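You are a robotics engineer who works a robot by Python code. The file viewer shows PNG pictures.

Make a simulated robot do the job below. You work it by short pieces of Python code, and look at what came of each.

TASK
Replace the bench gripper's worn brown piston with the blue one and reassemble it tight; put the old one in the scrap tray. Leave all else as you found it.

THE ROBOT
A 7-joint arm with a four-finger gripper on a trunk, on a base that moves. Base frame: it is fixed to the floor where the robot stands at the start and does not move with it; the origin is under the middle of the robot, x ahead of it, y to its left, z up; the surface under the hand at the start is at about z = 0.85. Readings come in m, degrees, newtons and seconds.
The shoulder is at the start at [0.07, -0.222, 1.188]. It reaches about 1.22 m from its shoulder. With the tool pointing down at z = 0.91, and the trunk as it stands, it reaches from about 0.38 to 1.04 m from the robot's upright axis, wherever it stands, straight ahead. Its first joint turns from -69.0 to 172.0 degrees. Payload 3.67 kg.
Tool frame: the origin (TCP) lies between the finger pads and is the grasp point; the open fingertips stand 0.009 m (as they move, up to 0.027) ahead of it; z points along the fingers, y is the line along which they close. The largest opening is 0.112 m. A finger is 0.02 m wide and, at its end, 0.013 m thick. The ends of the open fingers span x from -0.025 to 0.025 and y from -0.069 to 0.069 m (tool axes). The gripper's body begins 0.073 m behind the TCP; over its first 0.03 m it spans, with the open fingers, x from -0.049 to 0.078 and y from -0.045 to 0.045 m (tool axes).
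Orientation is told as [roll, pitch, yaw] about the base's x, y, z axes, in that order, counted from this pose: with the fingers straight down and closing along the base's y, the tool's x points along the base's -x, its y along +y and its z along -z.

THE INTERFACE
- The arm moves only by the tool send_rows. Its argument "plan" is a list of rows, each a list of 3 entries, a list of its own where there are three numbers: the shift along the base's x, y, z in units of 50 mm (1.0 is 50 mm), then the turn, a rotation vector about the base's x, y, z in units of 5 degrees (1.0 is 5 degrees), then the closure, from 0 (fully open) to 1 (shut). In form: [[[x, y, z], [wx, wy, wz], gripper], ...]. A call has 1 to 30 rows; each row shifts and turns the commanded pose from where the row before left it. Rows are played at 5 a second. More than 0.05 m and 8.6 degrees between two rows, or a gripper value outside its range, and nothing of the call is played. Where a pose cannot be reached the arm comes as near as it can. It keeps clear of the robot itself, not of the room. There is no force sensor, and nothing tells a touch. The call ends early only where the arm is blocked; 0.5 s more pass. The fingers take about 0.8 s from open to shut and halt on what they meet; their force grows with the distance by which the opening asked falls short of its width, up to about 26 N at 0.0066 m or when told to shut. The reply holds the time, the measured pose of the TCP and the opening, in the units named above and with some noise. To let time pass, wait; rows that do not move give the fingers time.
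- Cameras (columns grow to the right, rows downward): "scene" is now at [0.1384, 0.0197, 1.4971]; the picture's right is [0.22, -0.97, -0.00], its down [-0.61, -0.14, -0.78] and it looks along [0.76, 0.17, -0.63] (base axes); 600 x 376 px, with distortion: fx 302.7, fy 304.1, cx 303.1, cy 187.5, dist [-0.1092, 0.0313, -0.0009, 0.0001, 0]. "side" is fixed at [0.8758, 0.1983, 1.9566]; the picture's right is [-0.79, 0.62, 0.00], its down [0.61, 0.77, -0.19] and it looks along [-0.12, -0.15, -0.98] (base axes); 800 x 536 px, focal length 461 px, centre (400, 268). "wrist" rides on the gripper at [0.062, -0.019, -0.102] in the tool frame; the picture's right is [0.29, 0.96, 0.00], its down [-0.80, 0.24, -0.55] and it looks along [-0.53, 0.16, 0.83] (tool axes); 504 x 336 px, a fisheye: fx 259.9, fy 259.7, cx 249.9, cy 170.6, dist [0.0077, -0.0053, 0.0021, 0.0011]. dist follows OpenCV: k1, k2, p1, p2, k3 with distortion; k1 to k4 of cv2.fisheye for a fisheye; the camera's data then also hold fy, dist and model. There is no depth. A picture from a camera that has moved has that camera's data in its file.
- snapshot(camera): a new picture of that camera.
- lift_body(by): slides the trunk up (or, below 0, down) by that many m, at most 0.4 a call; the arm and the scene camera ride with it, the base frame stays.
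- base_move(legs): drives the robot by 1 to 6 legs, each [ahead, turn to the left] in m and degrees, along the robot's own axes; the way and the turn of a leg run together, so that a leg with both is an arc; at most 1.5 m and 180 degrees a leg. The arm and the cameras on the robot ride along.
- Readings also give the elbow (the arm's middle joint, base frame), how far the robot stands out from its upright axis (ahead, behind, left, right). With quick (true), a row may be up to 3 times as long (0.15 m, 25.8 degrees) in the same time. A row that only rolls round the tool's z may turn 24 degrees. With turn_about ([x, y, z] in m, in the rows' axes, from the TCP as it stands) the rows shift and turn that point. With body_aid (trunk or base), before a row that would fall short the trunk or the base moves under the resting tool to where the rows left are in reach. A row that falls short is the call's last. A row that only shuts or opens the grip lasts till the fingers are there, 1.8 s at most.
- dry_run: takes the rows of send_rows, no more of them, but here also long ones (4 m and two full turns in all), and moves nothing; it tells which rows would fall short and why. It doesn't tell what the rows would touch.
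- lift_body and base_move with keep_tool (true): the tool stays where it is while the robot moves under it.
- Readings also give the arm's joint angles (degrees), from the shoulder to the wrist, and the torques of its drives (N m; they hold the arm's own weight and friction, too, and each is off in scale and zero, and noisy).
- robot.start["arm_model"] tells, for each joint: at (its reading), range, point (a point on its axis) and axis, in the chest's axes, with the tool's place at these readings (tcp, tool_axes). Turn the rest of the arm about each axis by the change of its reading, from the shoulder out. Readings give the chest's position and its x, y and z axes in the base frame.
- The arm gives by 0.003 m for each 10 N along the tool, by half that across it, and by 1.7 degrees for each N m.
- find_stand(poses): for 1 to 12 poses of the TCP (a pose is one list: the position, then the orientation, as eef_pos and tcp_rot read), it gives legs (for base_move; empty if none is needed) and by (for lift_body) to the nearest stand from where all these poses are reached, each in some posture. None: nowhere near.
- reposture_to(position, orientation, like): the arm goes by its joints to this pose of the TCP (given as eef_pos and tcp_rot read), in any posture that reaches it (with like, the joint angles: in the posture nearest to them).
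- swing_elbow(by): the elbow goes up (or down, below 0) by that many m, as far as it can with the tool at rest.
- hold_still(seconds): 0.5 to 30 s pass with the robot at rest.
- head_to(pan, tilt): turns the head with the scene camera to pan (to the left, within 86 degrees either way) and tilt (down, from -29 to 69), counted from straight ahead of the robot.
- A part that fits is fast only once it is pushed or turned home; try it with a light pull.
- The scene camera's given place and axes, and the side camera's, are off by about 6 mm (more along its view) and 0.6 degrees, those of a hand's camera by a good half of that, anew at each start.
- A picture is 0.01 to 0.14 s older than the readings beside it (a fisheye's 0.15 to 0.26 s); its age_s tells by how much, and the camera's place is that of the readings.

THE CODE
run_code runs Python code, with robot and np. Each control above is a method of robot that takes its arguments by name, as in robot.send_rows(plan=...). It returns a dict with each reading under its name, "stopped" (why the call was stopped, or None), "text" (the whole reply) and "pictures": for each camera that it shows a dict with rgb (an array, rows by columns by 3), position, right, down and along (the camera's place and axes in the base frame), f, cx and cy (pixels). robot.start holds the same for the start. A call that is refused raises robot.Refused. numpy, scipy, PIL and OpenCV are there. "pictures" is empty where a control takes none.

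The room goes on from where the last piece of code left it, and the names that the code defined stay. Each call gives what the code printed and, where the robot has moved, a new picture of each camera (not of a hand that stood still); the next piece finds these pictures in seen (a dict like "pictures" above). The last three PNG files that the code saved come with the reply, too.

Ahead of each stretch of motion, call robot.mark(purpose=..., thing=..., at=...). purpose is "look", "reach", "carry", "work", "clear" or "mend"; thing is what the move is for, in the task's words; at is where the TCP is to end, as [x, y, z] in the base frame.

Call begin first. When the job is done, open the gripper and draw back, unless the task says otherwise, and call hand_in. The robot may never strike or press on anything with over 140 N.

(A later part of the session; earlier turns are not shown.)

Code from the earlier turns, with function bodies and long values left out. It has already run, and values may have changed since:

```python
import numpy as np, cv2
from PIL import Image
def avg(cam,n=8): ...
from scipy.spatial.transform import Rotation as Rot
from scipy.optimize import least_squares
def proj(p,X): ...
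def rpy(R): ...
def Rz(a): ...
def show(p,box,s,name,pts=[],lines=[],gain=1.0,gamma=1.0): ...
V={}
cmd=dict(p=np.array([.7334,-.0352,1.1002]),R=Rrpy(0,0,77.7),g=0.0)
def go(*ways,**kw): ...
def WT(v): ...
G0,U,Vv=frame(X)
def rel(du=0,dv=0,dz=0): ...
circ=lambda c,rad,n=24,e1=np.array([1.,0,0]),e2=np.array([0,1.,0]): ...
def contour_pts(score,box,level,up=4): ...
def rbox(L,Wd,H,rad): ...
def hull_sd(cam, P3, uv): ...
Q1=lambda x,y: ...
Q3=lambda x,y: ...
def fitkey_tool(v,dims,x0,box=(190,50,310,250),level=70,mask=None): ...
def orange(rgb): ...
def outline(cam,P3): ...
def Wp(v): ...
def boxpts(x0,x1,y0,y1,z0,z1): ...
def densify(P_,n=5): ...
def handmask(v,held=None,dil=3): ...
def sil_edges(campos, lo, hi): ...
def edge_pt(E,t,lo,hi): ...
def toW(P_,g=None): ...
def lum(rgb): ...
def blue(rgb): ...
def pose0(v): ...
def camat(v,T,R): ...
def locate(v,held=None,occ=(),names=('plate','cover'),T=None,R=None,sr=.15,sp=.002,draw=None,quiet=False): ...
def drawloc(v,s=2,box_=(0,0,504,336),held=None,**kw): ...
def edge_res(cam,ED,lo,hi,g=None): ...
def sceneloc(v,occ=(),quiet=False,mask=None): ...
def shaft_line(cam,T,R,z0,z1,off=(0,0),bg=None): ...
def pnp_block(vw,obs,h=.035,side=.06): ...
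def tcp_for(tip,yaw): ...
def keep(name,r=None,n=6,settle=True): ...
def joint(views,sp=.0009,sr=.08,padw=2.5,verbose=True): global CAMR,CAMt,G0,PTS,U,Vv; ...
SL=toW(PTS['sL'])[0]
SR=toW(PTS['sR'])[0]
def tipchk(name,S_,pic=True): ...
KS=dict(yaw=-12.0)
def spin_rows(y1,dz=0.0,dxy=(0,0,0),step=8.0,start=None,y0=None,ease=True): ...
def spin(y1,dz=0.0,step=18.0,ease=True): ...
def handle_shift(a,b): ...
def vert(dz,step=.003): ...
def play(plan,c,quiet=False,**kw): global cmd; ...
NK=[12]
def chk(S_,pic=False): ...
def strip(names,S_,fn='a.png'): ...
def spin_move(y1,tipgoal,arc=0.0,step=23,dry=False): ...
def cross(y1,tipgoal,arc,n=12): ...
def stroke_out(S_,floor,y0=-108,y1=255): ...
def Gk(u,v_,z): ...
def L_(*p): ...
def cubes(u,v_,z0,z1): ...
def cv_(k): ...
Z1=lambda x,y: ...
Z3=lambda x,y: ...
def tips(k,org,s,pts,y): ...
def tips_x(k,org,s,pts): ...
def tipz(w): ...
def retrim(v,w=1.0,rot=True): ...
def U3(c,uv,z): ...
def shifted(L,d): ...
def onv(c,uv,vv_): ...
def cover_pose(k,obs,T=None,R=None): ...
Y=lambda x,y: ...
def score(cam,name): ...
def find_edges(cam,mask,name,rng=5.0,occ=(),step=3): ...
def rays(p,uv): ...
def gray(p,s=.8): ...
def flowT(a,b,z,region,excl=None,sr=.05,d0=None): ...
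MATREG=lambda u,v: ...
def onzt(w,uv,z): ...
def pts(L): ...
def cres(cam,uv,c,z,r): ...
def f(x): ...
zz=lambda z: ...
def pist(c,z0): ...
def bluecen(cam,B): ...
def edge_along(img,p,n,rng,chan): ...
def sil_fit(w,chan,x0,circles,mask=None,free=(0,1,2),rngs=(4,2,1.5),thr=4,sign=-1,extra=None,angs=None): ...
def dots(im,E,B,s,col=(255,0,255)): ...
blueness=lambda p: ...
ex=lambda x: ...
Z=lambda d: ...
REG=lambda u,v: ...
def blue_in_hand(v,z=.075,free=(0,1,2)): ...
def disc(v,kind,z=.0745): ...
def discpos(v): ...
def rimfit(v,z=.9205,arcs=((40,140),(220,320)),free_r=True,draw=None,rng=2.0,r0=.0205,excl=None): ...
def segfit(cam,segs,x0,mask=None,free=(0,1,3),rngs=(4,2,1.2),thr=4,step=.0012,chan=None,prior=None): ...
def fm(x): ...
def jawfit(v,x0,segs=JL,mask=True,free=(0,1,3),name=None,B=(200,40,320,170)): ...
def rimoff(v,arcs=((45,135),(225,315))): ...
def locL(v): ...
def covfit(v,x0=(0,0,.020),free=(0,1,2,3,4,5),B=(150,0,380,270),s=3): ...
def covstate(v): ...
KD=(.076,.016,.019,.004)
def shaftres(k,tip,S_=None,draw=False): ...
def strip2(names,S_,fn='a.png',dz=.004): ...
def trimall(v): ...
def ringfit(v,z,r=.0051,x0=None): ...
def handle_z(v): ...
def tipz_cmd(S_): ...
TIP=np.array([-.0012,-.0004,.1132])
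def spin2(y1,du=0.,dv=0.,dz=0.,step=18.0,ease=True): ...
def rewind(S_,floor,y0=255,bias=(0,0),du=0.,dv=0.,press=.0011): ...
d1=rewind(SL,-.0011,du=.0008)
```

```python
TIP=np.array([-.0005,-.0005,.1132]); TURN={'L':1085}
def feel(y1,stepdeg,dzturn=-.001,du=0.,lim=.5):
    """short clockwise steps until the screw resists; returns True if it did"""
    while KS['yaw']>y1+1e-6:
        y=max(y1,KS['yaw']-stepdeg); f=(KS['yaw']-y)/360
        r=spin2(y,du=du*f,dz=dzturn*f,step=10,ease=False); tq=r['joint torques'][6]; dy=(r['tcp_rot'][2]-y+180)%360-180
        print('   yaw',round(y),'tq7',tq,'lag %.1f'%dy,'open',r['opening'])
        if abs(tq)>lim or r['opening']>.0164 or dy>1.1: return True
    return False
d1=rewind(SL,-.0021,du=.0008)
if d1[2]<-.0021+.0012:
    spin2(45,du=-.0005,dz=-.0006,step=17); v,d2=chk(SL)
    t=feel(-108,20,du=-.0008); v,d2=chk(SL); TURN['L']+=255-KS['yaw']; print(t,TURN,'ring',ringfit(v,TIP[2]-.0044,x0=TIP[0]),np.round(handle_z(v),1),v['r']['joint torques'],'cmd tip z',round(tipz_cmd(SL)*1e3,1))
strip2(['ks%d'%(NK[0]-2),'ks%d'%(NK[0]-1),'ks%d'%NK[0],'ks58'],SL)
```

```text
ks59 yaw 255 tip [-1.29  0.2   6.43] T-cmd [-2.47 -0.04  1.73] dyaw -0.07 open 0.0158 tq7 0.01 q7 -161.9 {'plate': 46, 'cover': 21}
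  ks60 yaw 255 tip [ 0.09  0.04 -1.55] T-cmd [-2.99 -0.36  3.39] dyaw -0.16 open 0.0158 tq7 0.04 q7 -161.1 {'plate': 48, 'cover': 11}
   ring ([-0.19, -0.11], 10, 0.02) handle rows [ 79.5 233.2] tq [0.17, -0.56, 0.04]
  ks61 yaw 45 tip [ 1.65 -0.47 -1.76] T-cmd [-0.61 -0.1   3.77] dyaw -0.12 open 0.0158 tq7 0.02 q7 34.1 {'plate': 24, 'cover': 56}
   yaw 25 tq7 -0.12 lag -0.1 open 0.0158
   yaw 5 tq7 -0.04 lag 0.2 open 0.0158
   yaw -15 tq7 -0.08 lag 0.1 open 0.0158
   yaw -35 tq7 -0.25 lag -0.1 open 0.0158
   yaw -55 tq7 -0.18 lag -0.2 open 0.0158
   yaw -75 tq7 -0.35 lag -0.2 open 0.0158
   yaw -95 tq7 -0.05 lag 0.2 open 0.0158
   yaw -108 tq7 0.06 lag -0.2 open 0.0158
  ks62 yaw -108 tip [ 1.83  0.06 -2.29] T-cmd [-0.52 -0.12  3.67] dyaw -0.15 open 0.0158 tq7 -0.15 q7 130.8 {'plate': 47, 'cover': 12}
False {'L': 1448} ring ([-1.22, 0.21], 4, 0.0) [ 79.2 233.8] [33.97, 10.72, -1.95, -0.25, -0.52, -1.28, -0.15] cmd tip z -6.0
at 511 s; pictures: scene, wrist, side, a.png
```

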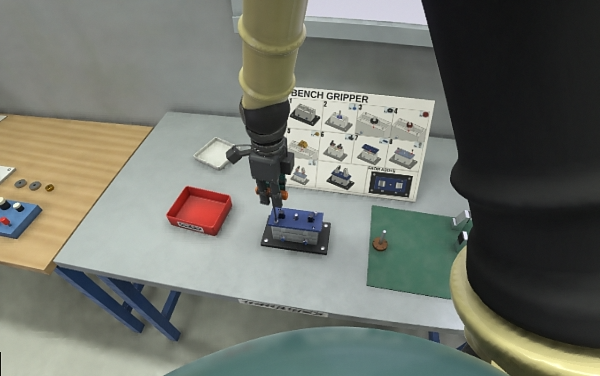

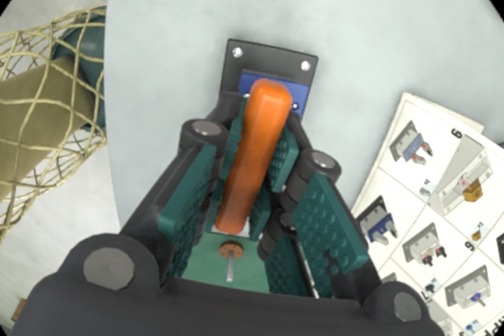

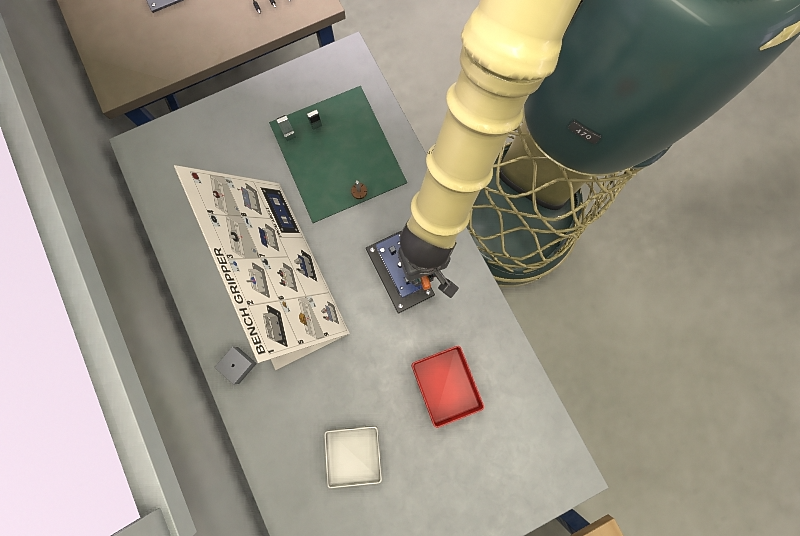

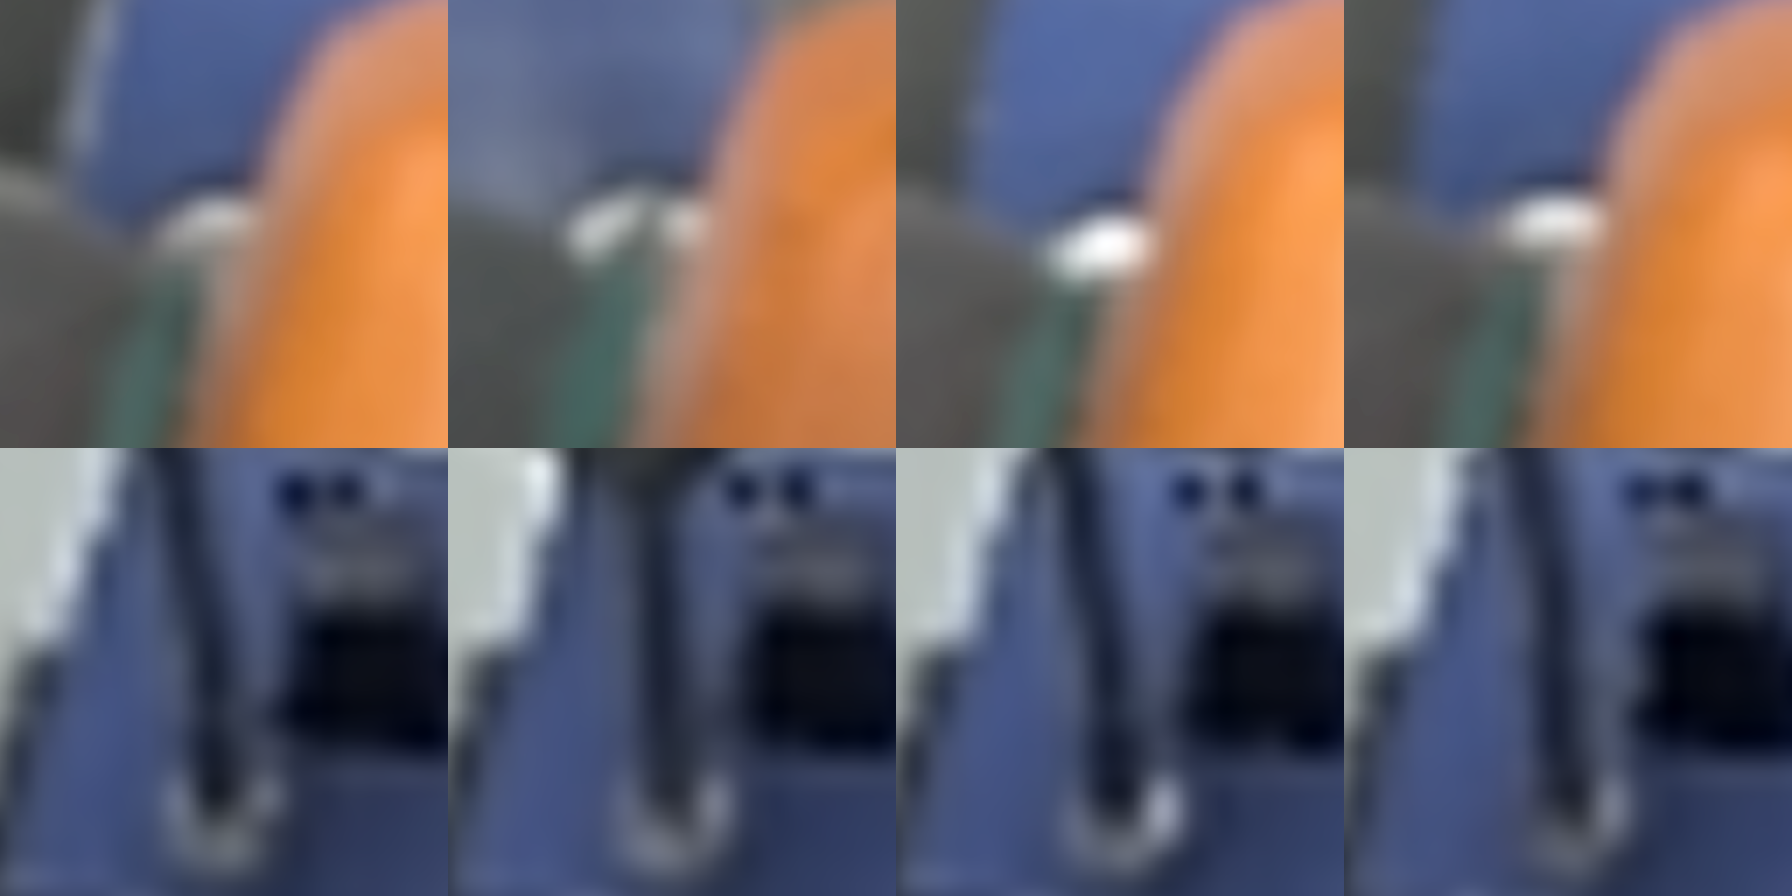

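```python
for i in range(49,NK[0]+1):
    vv=V['ks%d'%i]; tz=(vv['T']+vv['R']@TIP-SL)[2]; rz=(pose0(vv)[0]+vv['R']@TIP-SL)[2]; cz=(vv['cmd']['p']+vv['cmd']['R']@TIP-SL)[2]
    print(i,round(rpy(vv['R'])[2]),'loc %.2f read %.2f cmd %.2f'%(tz*1e3,rz*1e3,cz*1e3),vv['r']['joint torques'][:4],'chest',vv['r']['chest position'][2],np.round(vv['r']['joint angles']).astype(int))
vert(-.0015,.002); v,d=chk(SL); print(v['r']['joint torques'])
x=flowT(V['ks62'],v,.8583,lambda u,v:(u>.062)&(u<.10)&(abs(v)<.06),excl=(225,66,330,336))
```

```text
49 -109 loc 6.93 read 8.10 cmd 7.10 [36.44, -2.88, 15.39, -1.7] chest 1.2686 [ 129   36   46  127  -74  -58 -159]
50 -109 loc 0.84 read 1.24 cmd -1.10 [35.27, -4.29, 13.7, -0.47] chest 1.2687 [ 128   36   46  127  -75  -58 -159]
51 -149 loc 0.27 read 0.81 cmd -1.10 [32.44, -4.07, 10.27, 0.83] chest 1.2703 [ 131   34   42  127  -73  -54 -120]
52 -108 loc -0.16 read 0.35 cmd -1.70 [28.31, 11.47, -2.45, -2.39] chest 1.2679 [151 -13   5 127  24 -24 116]
53 -105 loc 7.47 read 8.36 cmd 6.70 [35.96, -2.76, 16.27, 1.27] chest 1.2666 [ 127   37   48  127  -75  -60 -162]
54 -105 loc 0.11 read 0.47 cmd -2.87 [31.34, -4.02, 11.25, 0.4] chest 1.2666 [ 127   37   47  127  -76  -59 -162]
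55 -108 loc -1.41 read -0.91 cmd -3.87 [29.47, 11.76, -3.65, -1.46] chest 1.2673 [151 -12   6 127  19 -23 120]
56 -105 loc 6.53 read 6.37 cmd 5.70 [36.84, -4.38, 16.45, 0.82] chest 1.2681 [ 126   38   49  127  -76  -61 -162]
57 -105 loc -1.30 read -1.26 cmd -3.03 [35.58, -3.37, 13.51, -1.04] chest 1.2681 [ 125   38   48  127  -77  -60 -162]
58 -108 loc -2.01 read -1.12 cmd -4.03 [33.44, 12.41, -3.1, -2.62] chest 1.2682 [150  -9   8 127  13 -22 125]
59 -105 loc 6.43 read 7.29 cmd 4.70 [35.94, -3.91, 14.87, 0.01] chest 1.2674 [ 125   38   50  127  -76  -62 -162]
60 -105 loc -1.55 read -1.04 cmd -4.93 [34.9, -3.45, 13.17, 0.72] chest 1.2674 [ 125   38   49  127  -78  -61 -161]
61 45 loc -1.76 read -3.06 cmd -5.53 [35.02, 1.66, 9.26, 0.56] chest 1.2676 [142  18  26 127 -56 -36  34]
62 -108 loc -2.29 read -2.43 cmd -5.96 [33.97, 10.72, -1.95, -0.25] chest 1.2674 [150  -8   9 127   7 -22 131]
  ks63 yaw -108 tip [ 1.59  0.08 -2.57] T-cmd [-0.55  0.04  4.89] dyaw -0.10 open 0.0158 tq7 0.12 q7 130.8 {'plate': 47, 'cover': 12}
[30.79, 10.19, -1.63, -2.04, -0.28, -1.21, 0.12]
moved uvz mm [-0.41 -0.15  0.05] asked [ 0.   0.  -1.5] rot [ 0.   -0.03  0.02] n 1825 res 0.24
at 512 s; pictures: scene, wrist, side
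```

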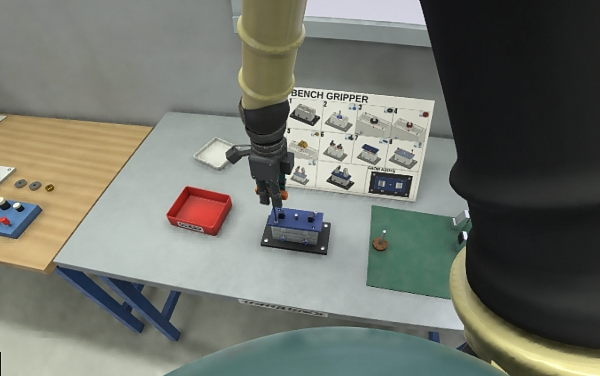

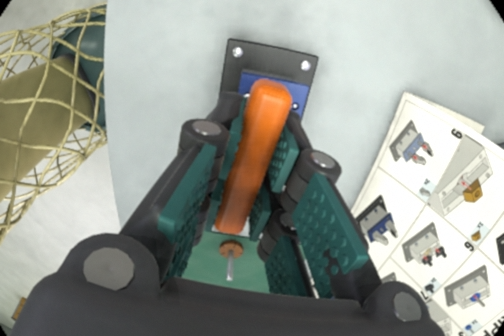

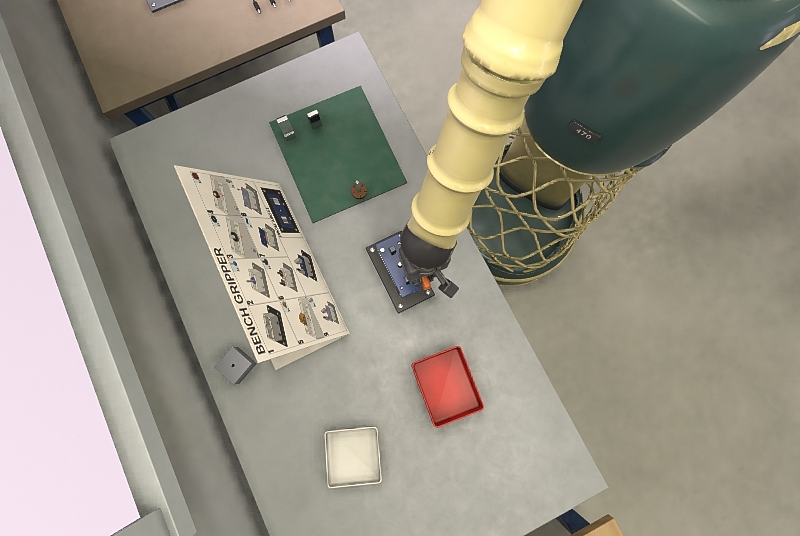

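```python
def screwview(v,S_,s=16,h=14):
    cam=camat(v,v['T'],v['R']); c=proj(cam,[S_])[0]; B=(c[0]-h,c[1]-h,c[0]+h,c[1]+h)
    a=show(cam,B,s,None,gamma=.8); b=show(cam,B,s,None,gamma=.8,lines=[circ(S_,.0051,36),circ(S_+[0,0,.004],.0051,36)])
    d=S_-cam['position']; print(np.round(c),'angle',round(float(np.degrees(np.arctan2(np.hypot(d[0],d[1]),-d[2]))),1))
    return np.vstack([a,b])
Image.fromarray(np.hstack([screwview(V[k],SR) for k in('ks6','ks46','ks51')]+[screwview(V['ks28'],SL)])).save('a.png')
```

```text
[342.   7.] angle 19.2
[358.  70.] angle 25.1
[335. 159.] angle 35.3
[347.  14.] angle 20.3
at 512 s; pictures: a.png
```

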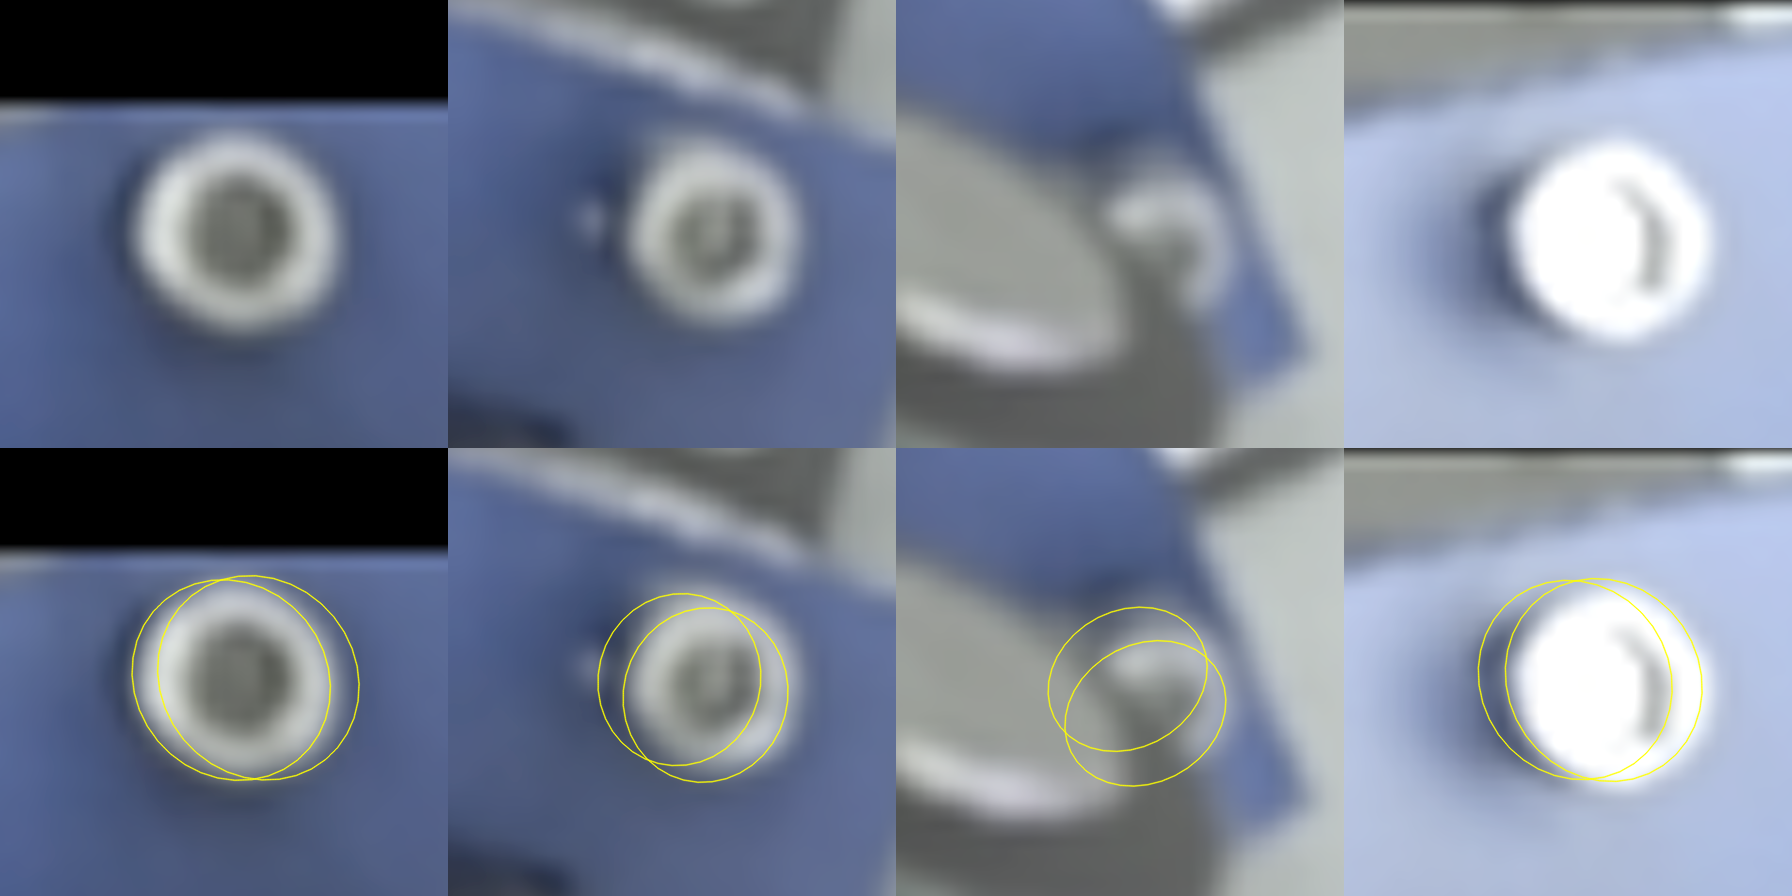

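```python
TIP=np.array([-.0011,-.0004,.1132])
def twist(p):
    o=orange(p['rgb']).astype(float); out=[]
    for r0,r1 in((88,98),(214,226)):
        seg=np.clip(o[r0:r1,205:305]-45,0,25); out.append(205+(seg.sum(0)@np.arange(100))/seg.sum())
    return np.round(out,2).tolist()
print([twist(V['ks%d'%i]['w']) for i in(49,52,55,58,59,60,61,62,63)])
def feel(y1,stepdeg,dzturn=-.001,du=0.,lim=.5):
    while KS['yaw']>y1+1e-6:
        y=max(y1,KS['yaw']-stepdeg); f=(KS['yaw']-y)/360
        r=spin2(y,du=du*f,dz=dzturn*f,step=10,ease=False); tq=r['joint torques'][6]; dy=(r['tcp_rot'][2]-y+180)%360-180
        tw=twist(avg('wrist',2))
        print('   yaw',round(y),'tq7',tq,'lag %.1f'%dy,'open',r['opening'],'twist',tw,round(tw[0]-tw[1],2),'z %.1f'%((r['eef_pos'][2]-TIP[2]-.9336)*1e3))
        if abs(tq)>lim or r['opening']>.0164 or dy>1.1: return True
    return False
cmd['p']=cmd['p']+np.array([0,0,.0025])-U*.0015   # bookkeeping: take up the offset seen in free air
d1=rewind(SL,-.0024,du=.0008,press=.0015)
t=feel(135,20,du=-.0008); v,d2=chk(SL); print(t,'ring',ringfit(v,TIP[2]-.0044,x0=TIP[0]),np.round(handle_z(v),1),v['r']['joint torques'],'cmd tip z',round(tipz_cmd(SL)*1e3,1))
```

```text
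[[268.73, 230.53], [268.97, 230.8], [269.13, 230.97], [268.99, 230.81], [269.15, 230.92], [269.15, 230.89], [269.22, 232.07], [269.26, 230.83], [269.23, 230.83]]
  ks64 yaw 255 tip [-0.41 -0.05  4.89] T-cmd [-1.03 -0.41  0.49] dyaw -0.26 open 0.0158 tq7 0.02 q7 -161.2 {'plate': 46, 'cover': 11}
  ks65 yaw 255 tip [ 0.72 -0.12 -1.86] T-cmd [-1.09 -0.9   2.54] dyaw -0.25 open 0.0158 tq7 0.03 q7 -160.5 {'plate': 46, 'cover': 10}
   ring ([-1.63, -0.39], 1, 0.0) handle rows [ 79.2 233.5] tq [-0.1, -1.08, 0.03]
   yaw 235 tq7 0.11 lag 0.1 open 0.0158 twist [269.15, 230.6] 38.55 z -2.6
   yaw 215 tq7 0.46 lag 0.3 open 0.0158 twist [269.0, 230.69] 38.31 z -2.1
   yaw 195 tq7 0.55 lag 1.1 open 0.0158 twist [268.79, 230.86] 37.93 z -2.1
  ks66 yaw 195 tip [ 0.5   0.94 -2.62] T-cmd [-0.05  1.2   1.93] dyaw 0.78 open 0.0158 tq7 0.33 q7 -103.2 {'plate': 83, 'cover': 70}
True ring None [ 79.2 249.5] [33.66, -2.12, 13.55, 1.08, -0.14, -1.1, 0.33] cmd tip z -4.6
at 522 s; pictures: scene, wrist, side
```

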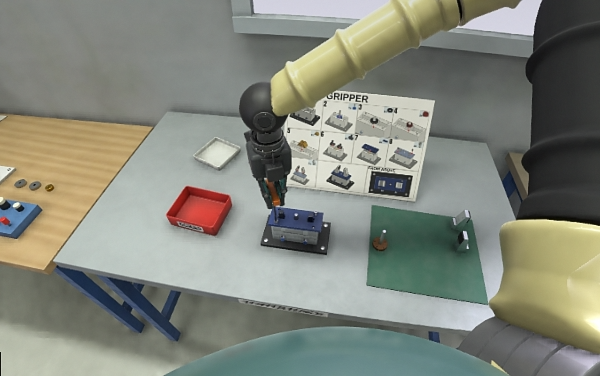

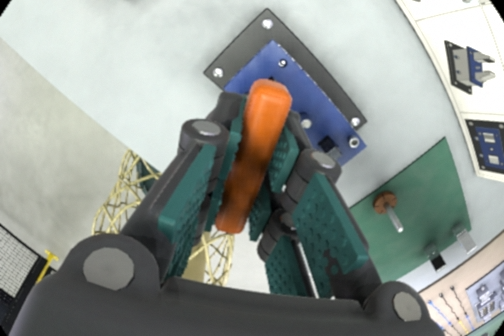

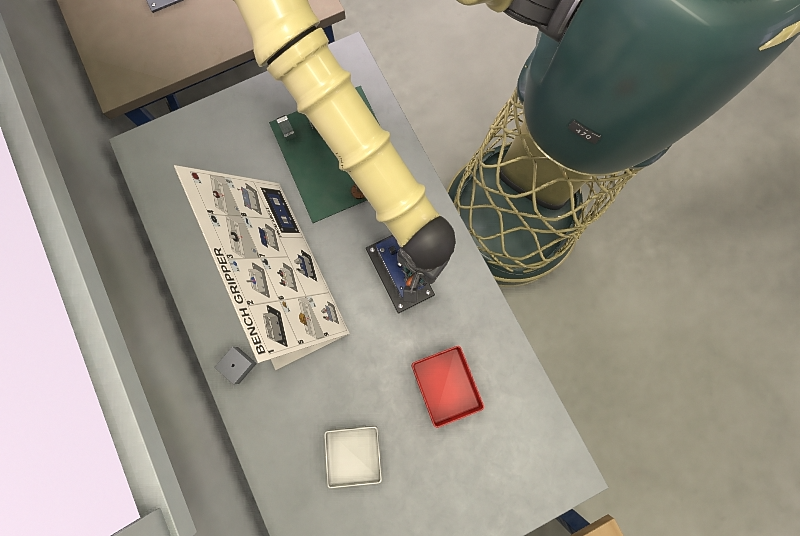

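```python
def feel2(y1,stepdeg,lim=1.0,olim=.0166,laglim=2.2):
    while KS['yaw']>y1+1e-6:
        y=max(y1,KS['yaw']-stepdeg); r=spin2(y,step=10,ease=False); tq=r['joint torques'][6]; dy=(r['tcp_rot'][2]-y+180)%360-180
        tw=twist(avg('wrist',2))
        print('   yaw',round(y),'tq',r['joint torques'][4:],'lag %.1f'%dy,'open',r['opening'],'twist',round(tw[0]-tw[1],2),'z %.1f'%((r['eef_pos'][2]-TIP[2]-.9336)*1e3))
        if abs(tq)>lim or r['opening']>olim or dy>laglim: return True
    return False
t=feel2(155,8); v,d2=chk(SL); print(t,v['r']['joint torques'])
B=(190,60,320,250); Image.fromarray(np.hstack([show(V[k]['w'],B,5,None,gamma=.8) for k in('ks%d'%NK[0],'ks64')])).save('b.png')
```

```text
yaw 187 tq [0.23, -0.98, 0.28] lag 0.9 open 0.016 twist 37.9 z -2.1
   yaw 179 tq [0.68, -0.89, 0.71] lag 1.4 open 0.016 twist 37.05 z -1.5
   yaw 171 tq [0.1, -1.04, 0.4] lag 1.5 open 0.016 twist 36.41 z -1.5
   yaw 163 tq [0.29, -0.97, 0.89] lag 1.7 open 0.016 twist 36.75 z -1.5
   yaw 155 tq [0.15, -1.12, 0.81] lag 2.0 open 0.016 twist 37.14 z -1.5
  ks67 yaw 155 tip [-0.45  0.88 -2.19] T-cmd [-0.38  1.75  2.36] dyaw 1.75 open 0.016 tq7 0.69 q7 -65.3 {'plate': 82, 'cover': 100}
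False [35.16, -2.03, 11.33, -0.75, 0.24, -0.89, 0.69]
at 526 s; pictures: scene, wrist, side, b.png
```

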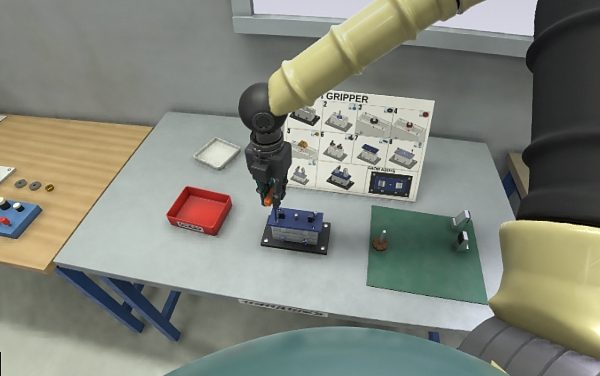

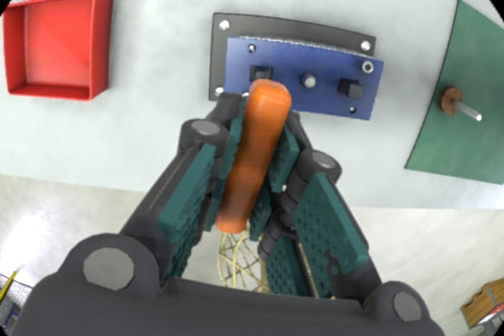

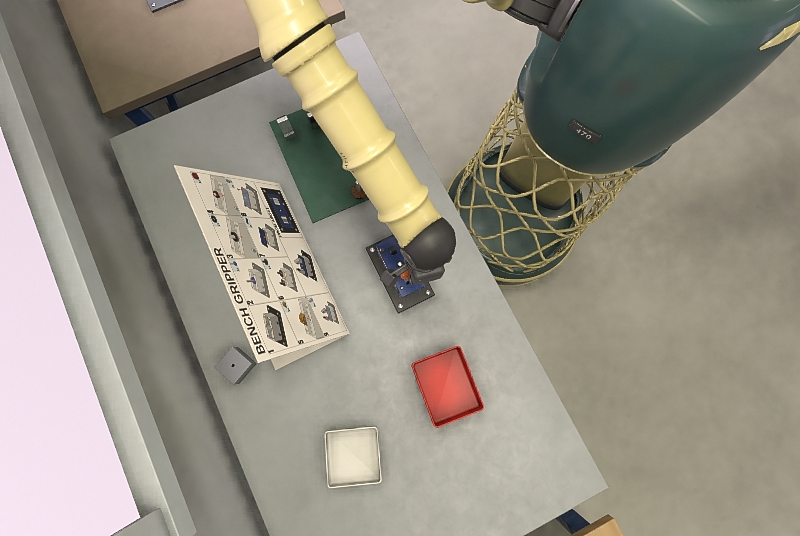

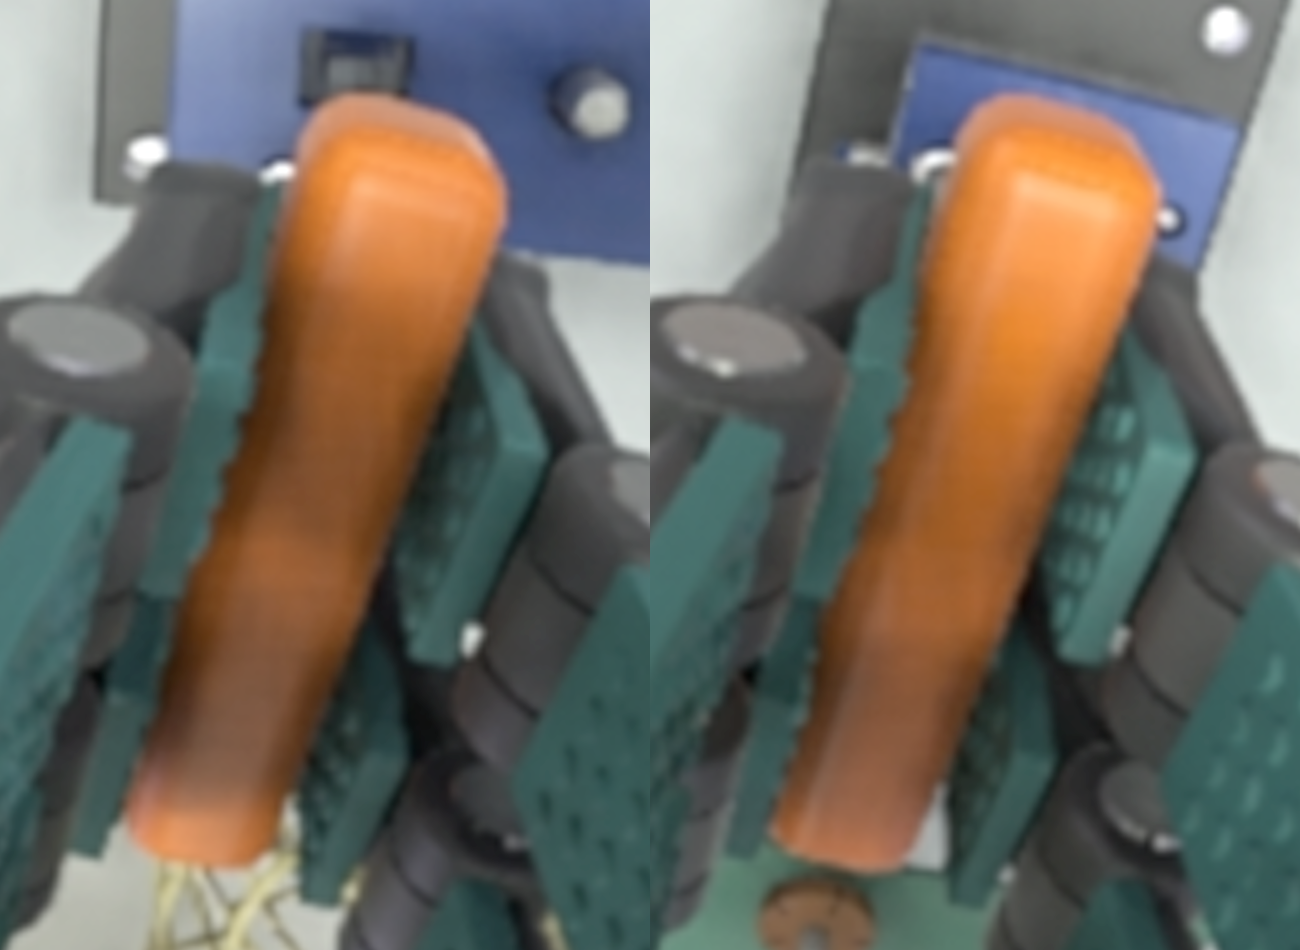

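```python
for k in['ks4','ks5','ks6','ks26','ks27','ks28']:
    vv=V[k]; print(k,'lag',round((rpy(vv['R'])[2]-rpy(vv['cmd']['R'])[2]+180)%360-180,2),round((vv['r']['tcp_rot'][2]-rpy(vv['cmd']['R'])[2]+180)%360-180,2),vv['r']['joint torques'][6],vv['r']['opening'],twist(vv['w']))
def hfit(v):
    c=WT(v); u=contour_pts(orange(c['rgb']),(205,60,305,240),70); u=u[((u[:,1]<106)&((u[:,0]>254)|(u[:,1]<90)))|((u[:,1]>228)&(u[:,0]<246))]
    ry=rays(c,u); B_=rbox(*KD)
    def f(x): return hull_sd(c,np.r_[x[0],x[1],x[2]]+B_@Rot.from_rotvec([-4.6,x[3],x[4]],degrees=True).as_matrix().T,ry)
    s=least_squares(f,[0,.001,.005,-1.5,-.5],x_scale=[1e-3]*3+[1]*2,loss='soft_l1',f_scale=.2); return np.round(s.x[:3]*1e3,2).tolist(),np.round(s.x[3:],2).tolist(),round(float(np.sqrt(np.mean(s.fun**2))),2)
for k in['ks4','ks10','ks14','ks21','ks22','ks49','ks50','ks52','ks54','ks55','ks58','ks60','ks63','ks65','ks67']: print(k,hfit(V[k]))
ims=[]
for k in['ks4','ks6','ks7','ks67','ks66','ks63','ks22','ks50']:
    vv=V[k]; cam=sceneloc(vv,quiet=True); c=proj(cam,[SL])[0]; B=(c[0]-7,c[1]-7,c[0]+7,c[1]+7)
    ims.append(show(cam,B,32,None,lines=[circ(SL,.0051)],gamma=.8))
Image.fromarray(np.vstack([np.hstack(ims[:4]),np.hstack(ims[4:])])).save('a.png')
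```

```text
ks4 lag -0.07 0.0 0.23 0.0154 [267.59, 230.58]
ks5 lag 0.29 0.3 -0.02 0.0154 [267.75, 230.8]
ks6 lag 0.29 0.1 0.05 0.0155 [267.65, 230.95]
ks26 lag 0.56 0.5 -0.17 0.0155 [267.74, 230.79]
ks27 lag 0.31 0.4 -0.08 0.015 [268.18, 230.75]
ks28 lag 0.24 0.3 -0.21 0.015 [267.96, 230.76]
ks4 ([-1.74, 0.5, 6.71], [-5.07, 0.69], 0.56)
ks10 ([-1.96, 0.54, 6.83], [-4.97, 0.48], 0.51)
ks14 ([-1.76, 0.48, 6.61], [-4.93, 0.43], 0.6)
ks21 ([-1.58, 0.51, 6.77], [-4.92, 0.28], 0.59)
ks22 ([-1.62, 0.46, 6.68], [-4.65, 0.57], 0.61)
ks49 ([0.02, 0.25, 6.11], [-3.06, 0.56], 0.63)
ks50 ([-0.01, 0.28, 6.25], [-3.04, 0.51], 0.65)
ks52 ([0.2, 0.18, 5.69], [-3.45, 0.61], 0.62)
ks54 ([0.18, 0.16, 5.9], [-3.82, 0.77], 0.62)
ks55 ([0.43, 0.15, 5.31], [-3.96, 0.55], 0.63)
ks58 ([0.4, 0.17, 5.23], [-2.79, 0.44], 0.61)
ks60 ([0.34, 0.21, 5.82], [-3.81, 0.61], 0.6)
ks63 ([0.55, 0.11, 5.38], [-3.81, 0.54], 0.6)
ks65 ([0.51, 0.22, 5.87], [-4.44, 0.62], 0.58)
ks67 ([0.99, 0.0, 4.43], [-3.05, -0.39], 0.79)
at 526 s; pictures: a.png
```

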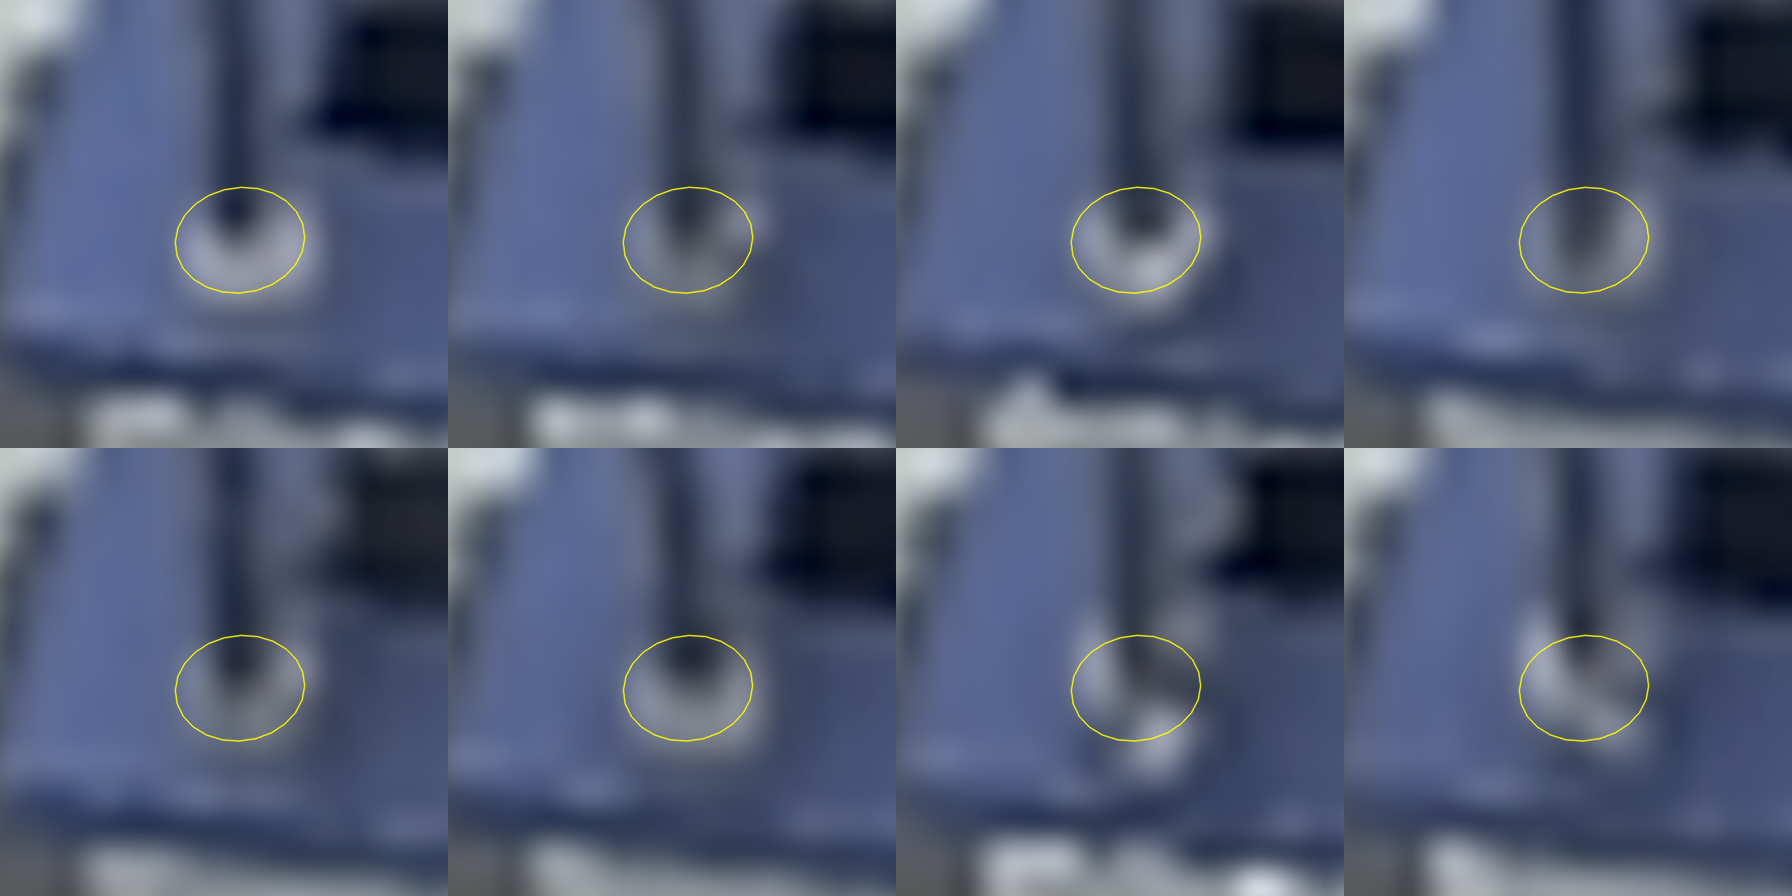

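```python
t=feel2(131,8,lim=1.15,olim=.0165,laglim=2.6); v,d2=chk(SL); print(t,v['r']['joint torques'])
B=(190,60,320,250); Image.fromarray(np.hstack([show(V[k]['w'],B,5,None,gamma=.8) for k in('ks%d'%NK[0],'ks64')])).save('b.png')
```

```text
yaw 147 tq [0.39, -0.96, 1.08] lag 2.2 open 0.0167 twist 36.7 z -1.5
  ks68 yaw 147 tip [-0.1   0.66 -2.21] T-cmd [-0.57  1.41  2.34] dyaw 1.92 open 0.0167 tq7 0.9 q7 -57.8 {'plate': 79, 'cover': 103}
True [35.35, -1.1, 12.43, 0.85, 0.52, -1.16, 0.9]
at 527 s; pictures: scene, wrist, side, b.png
```

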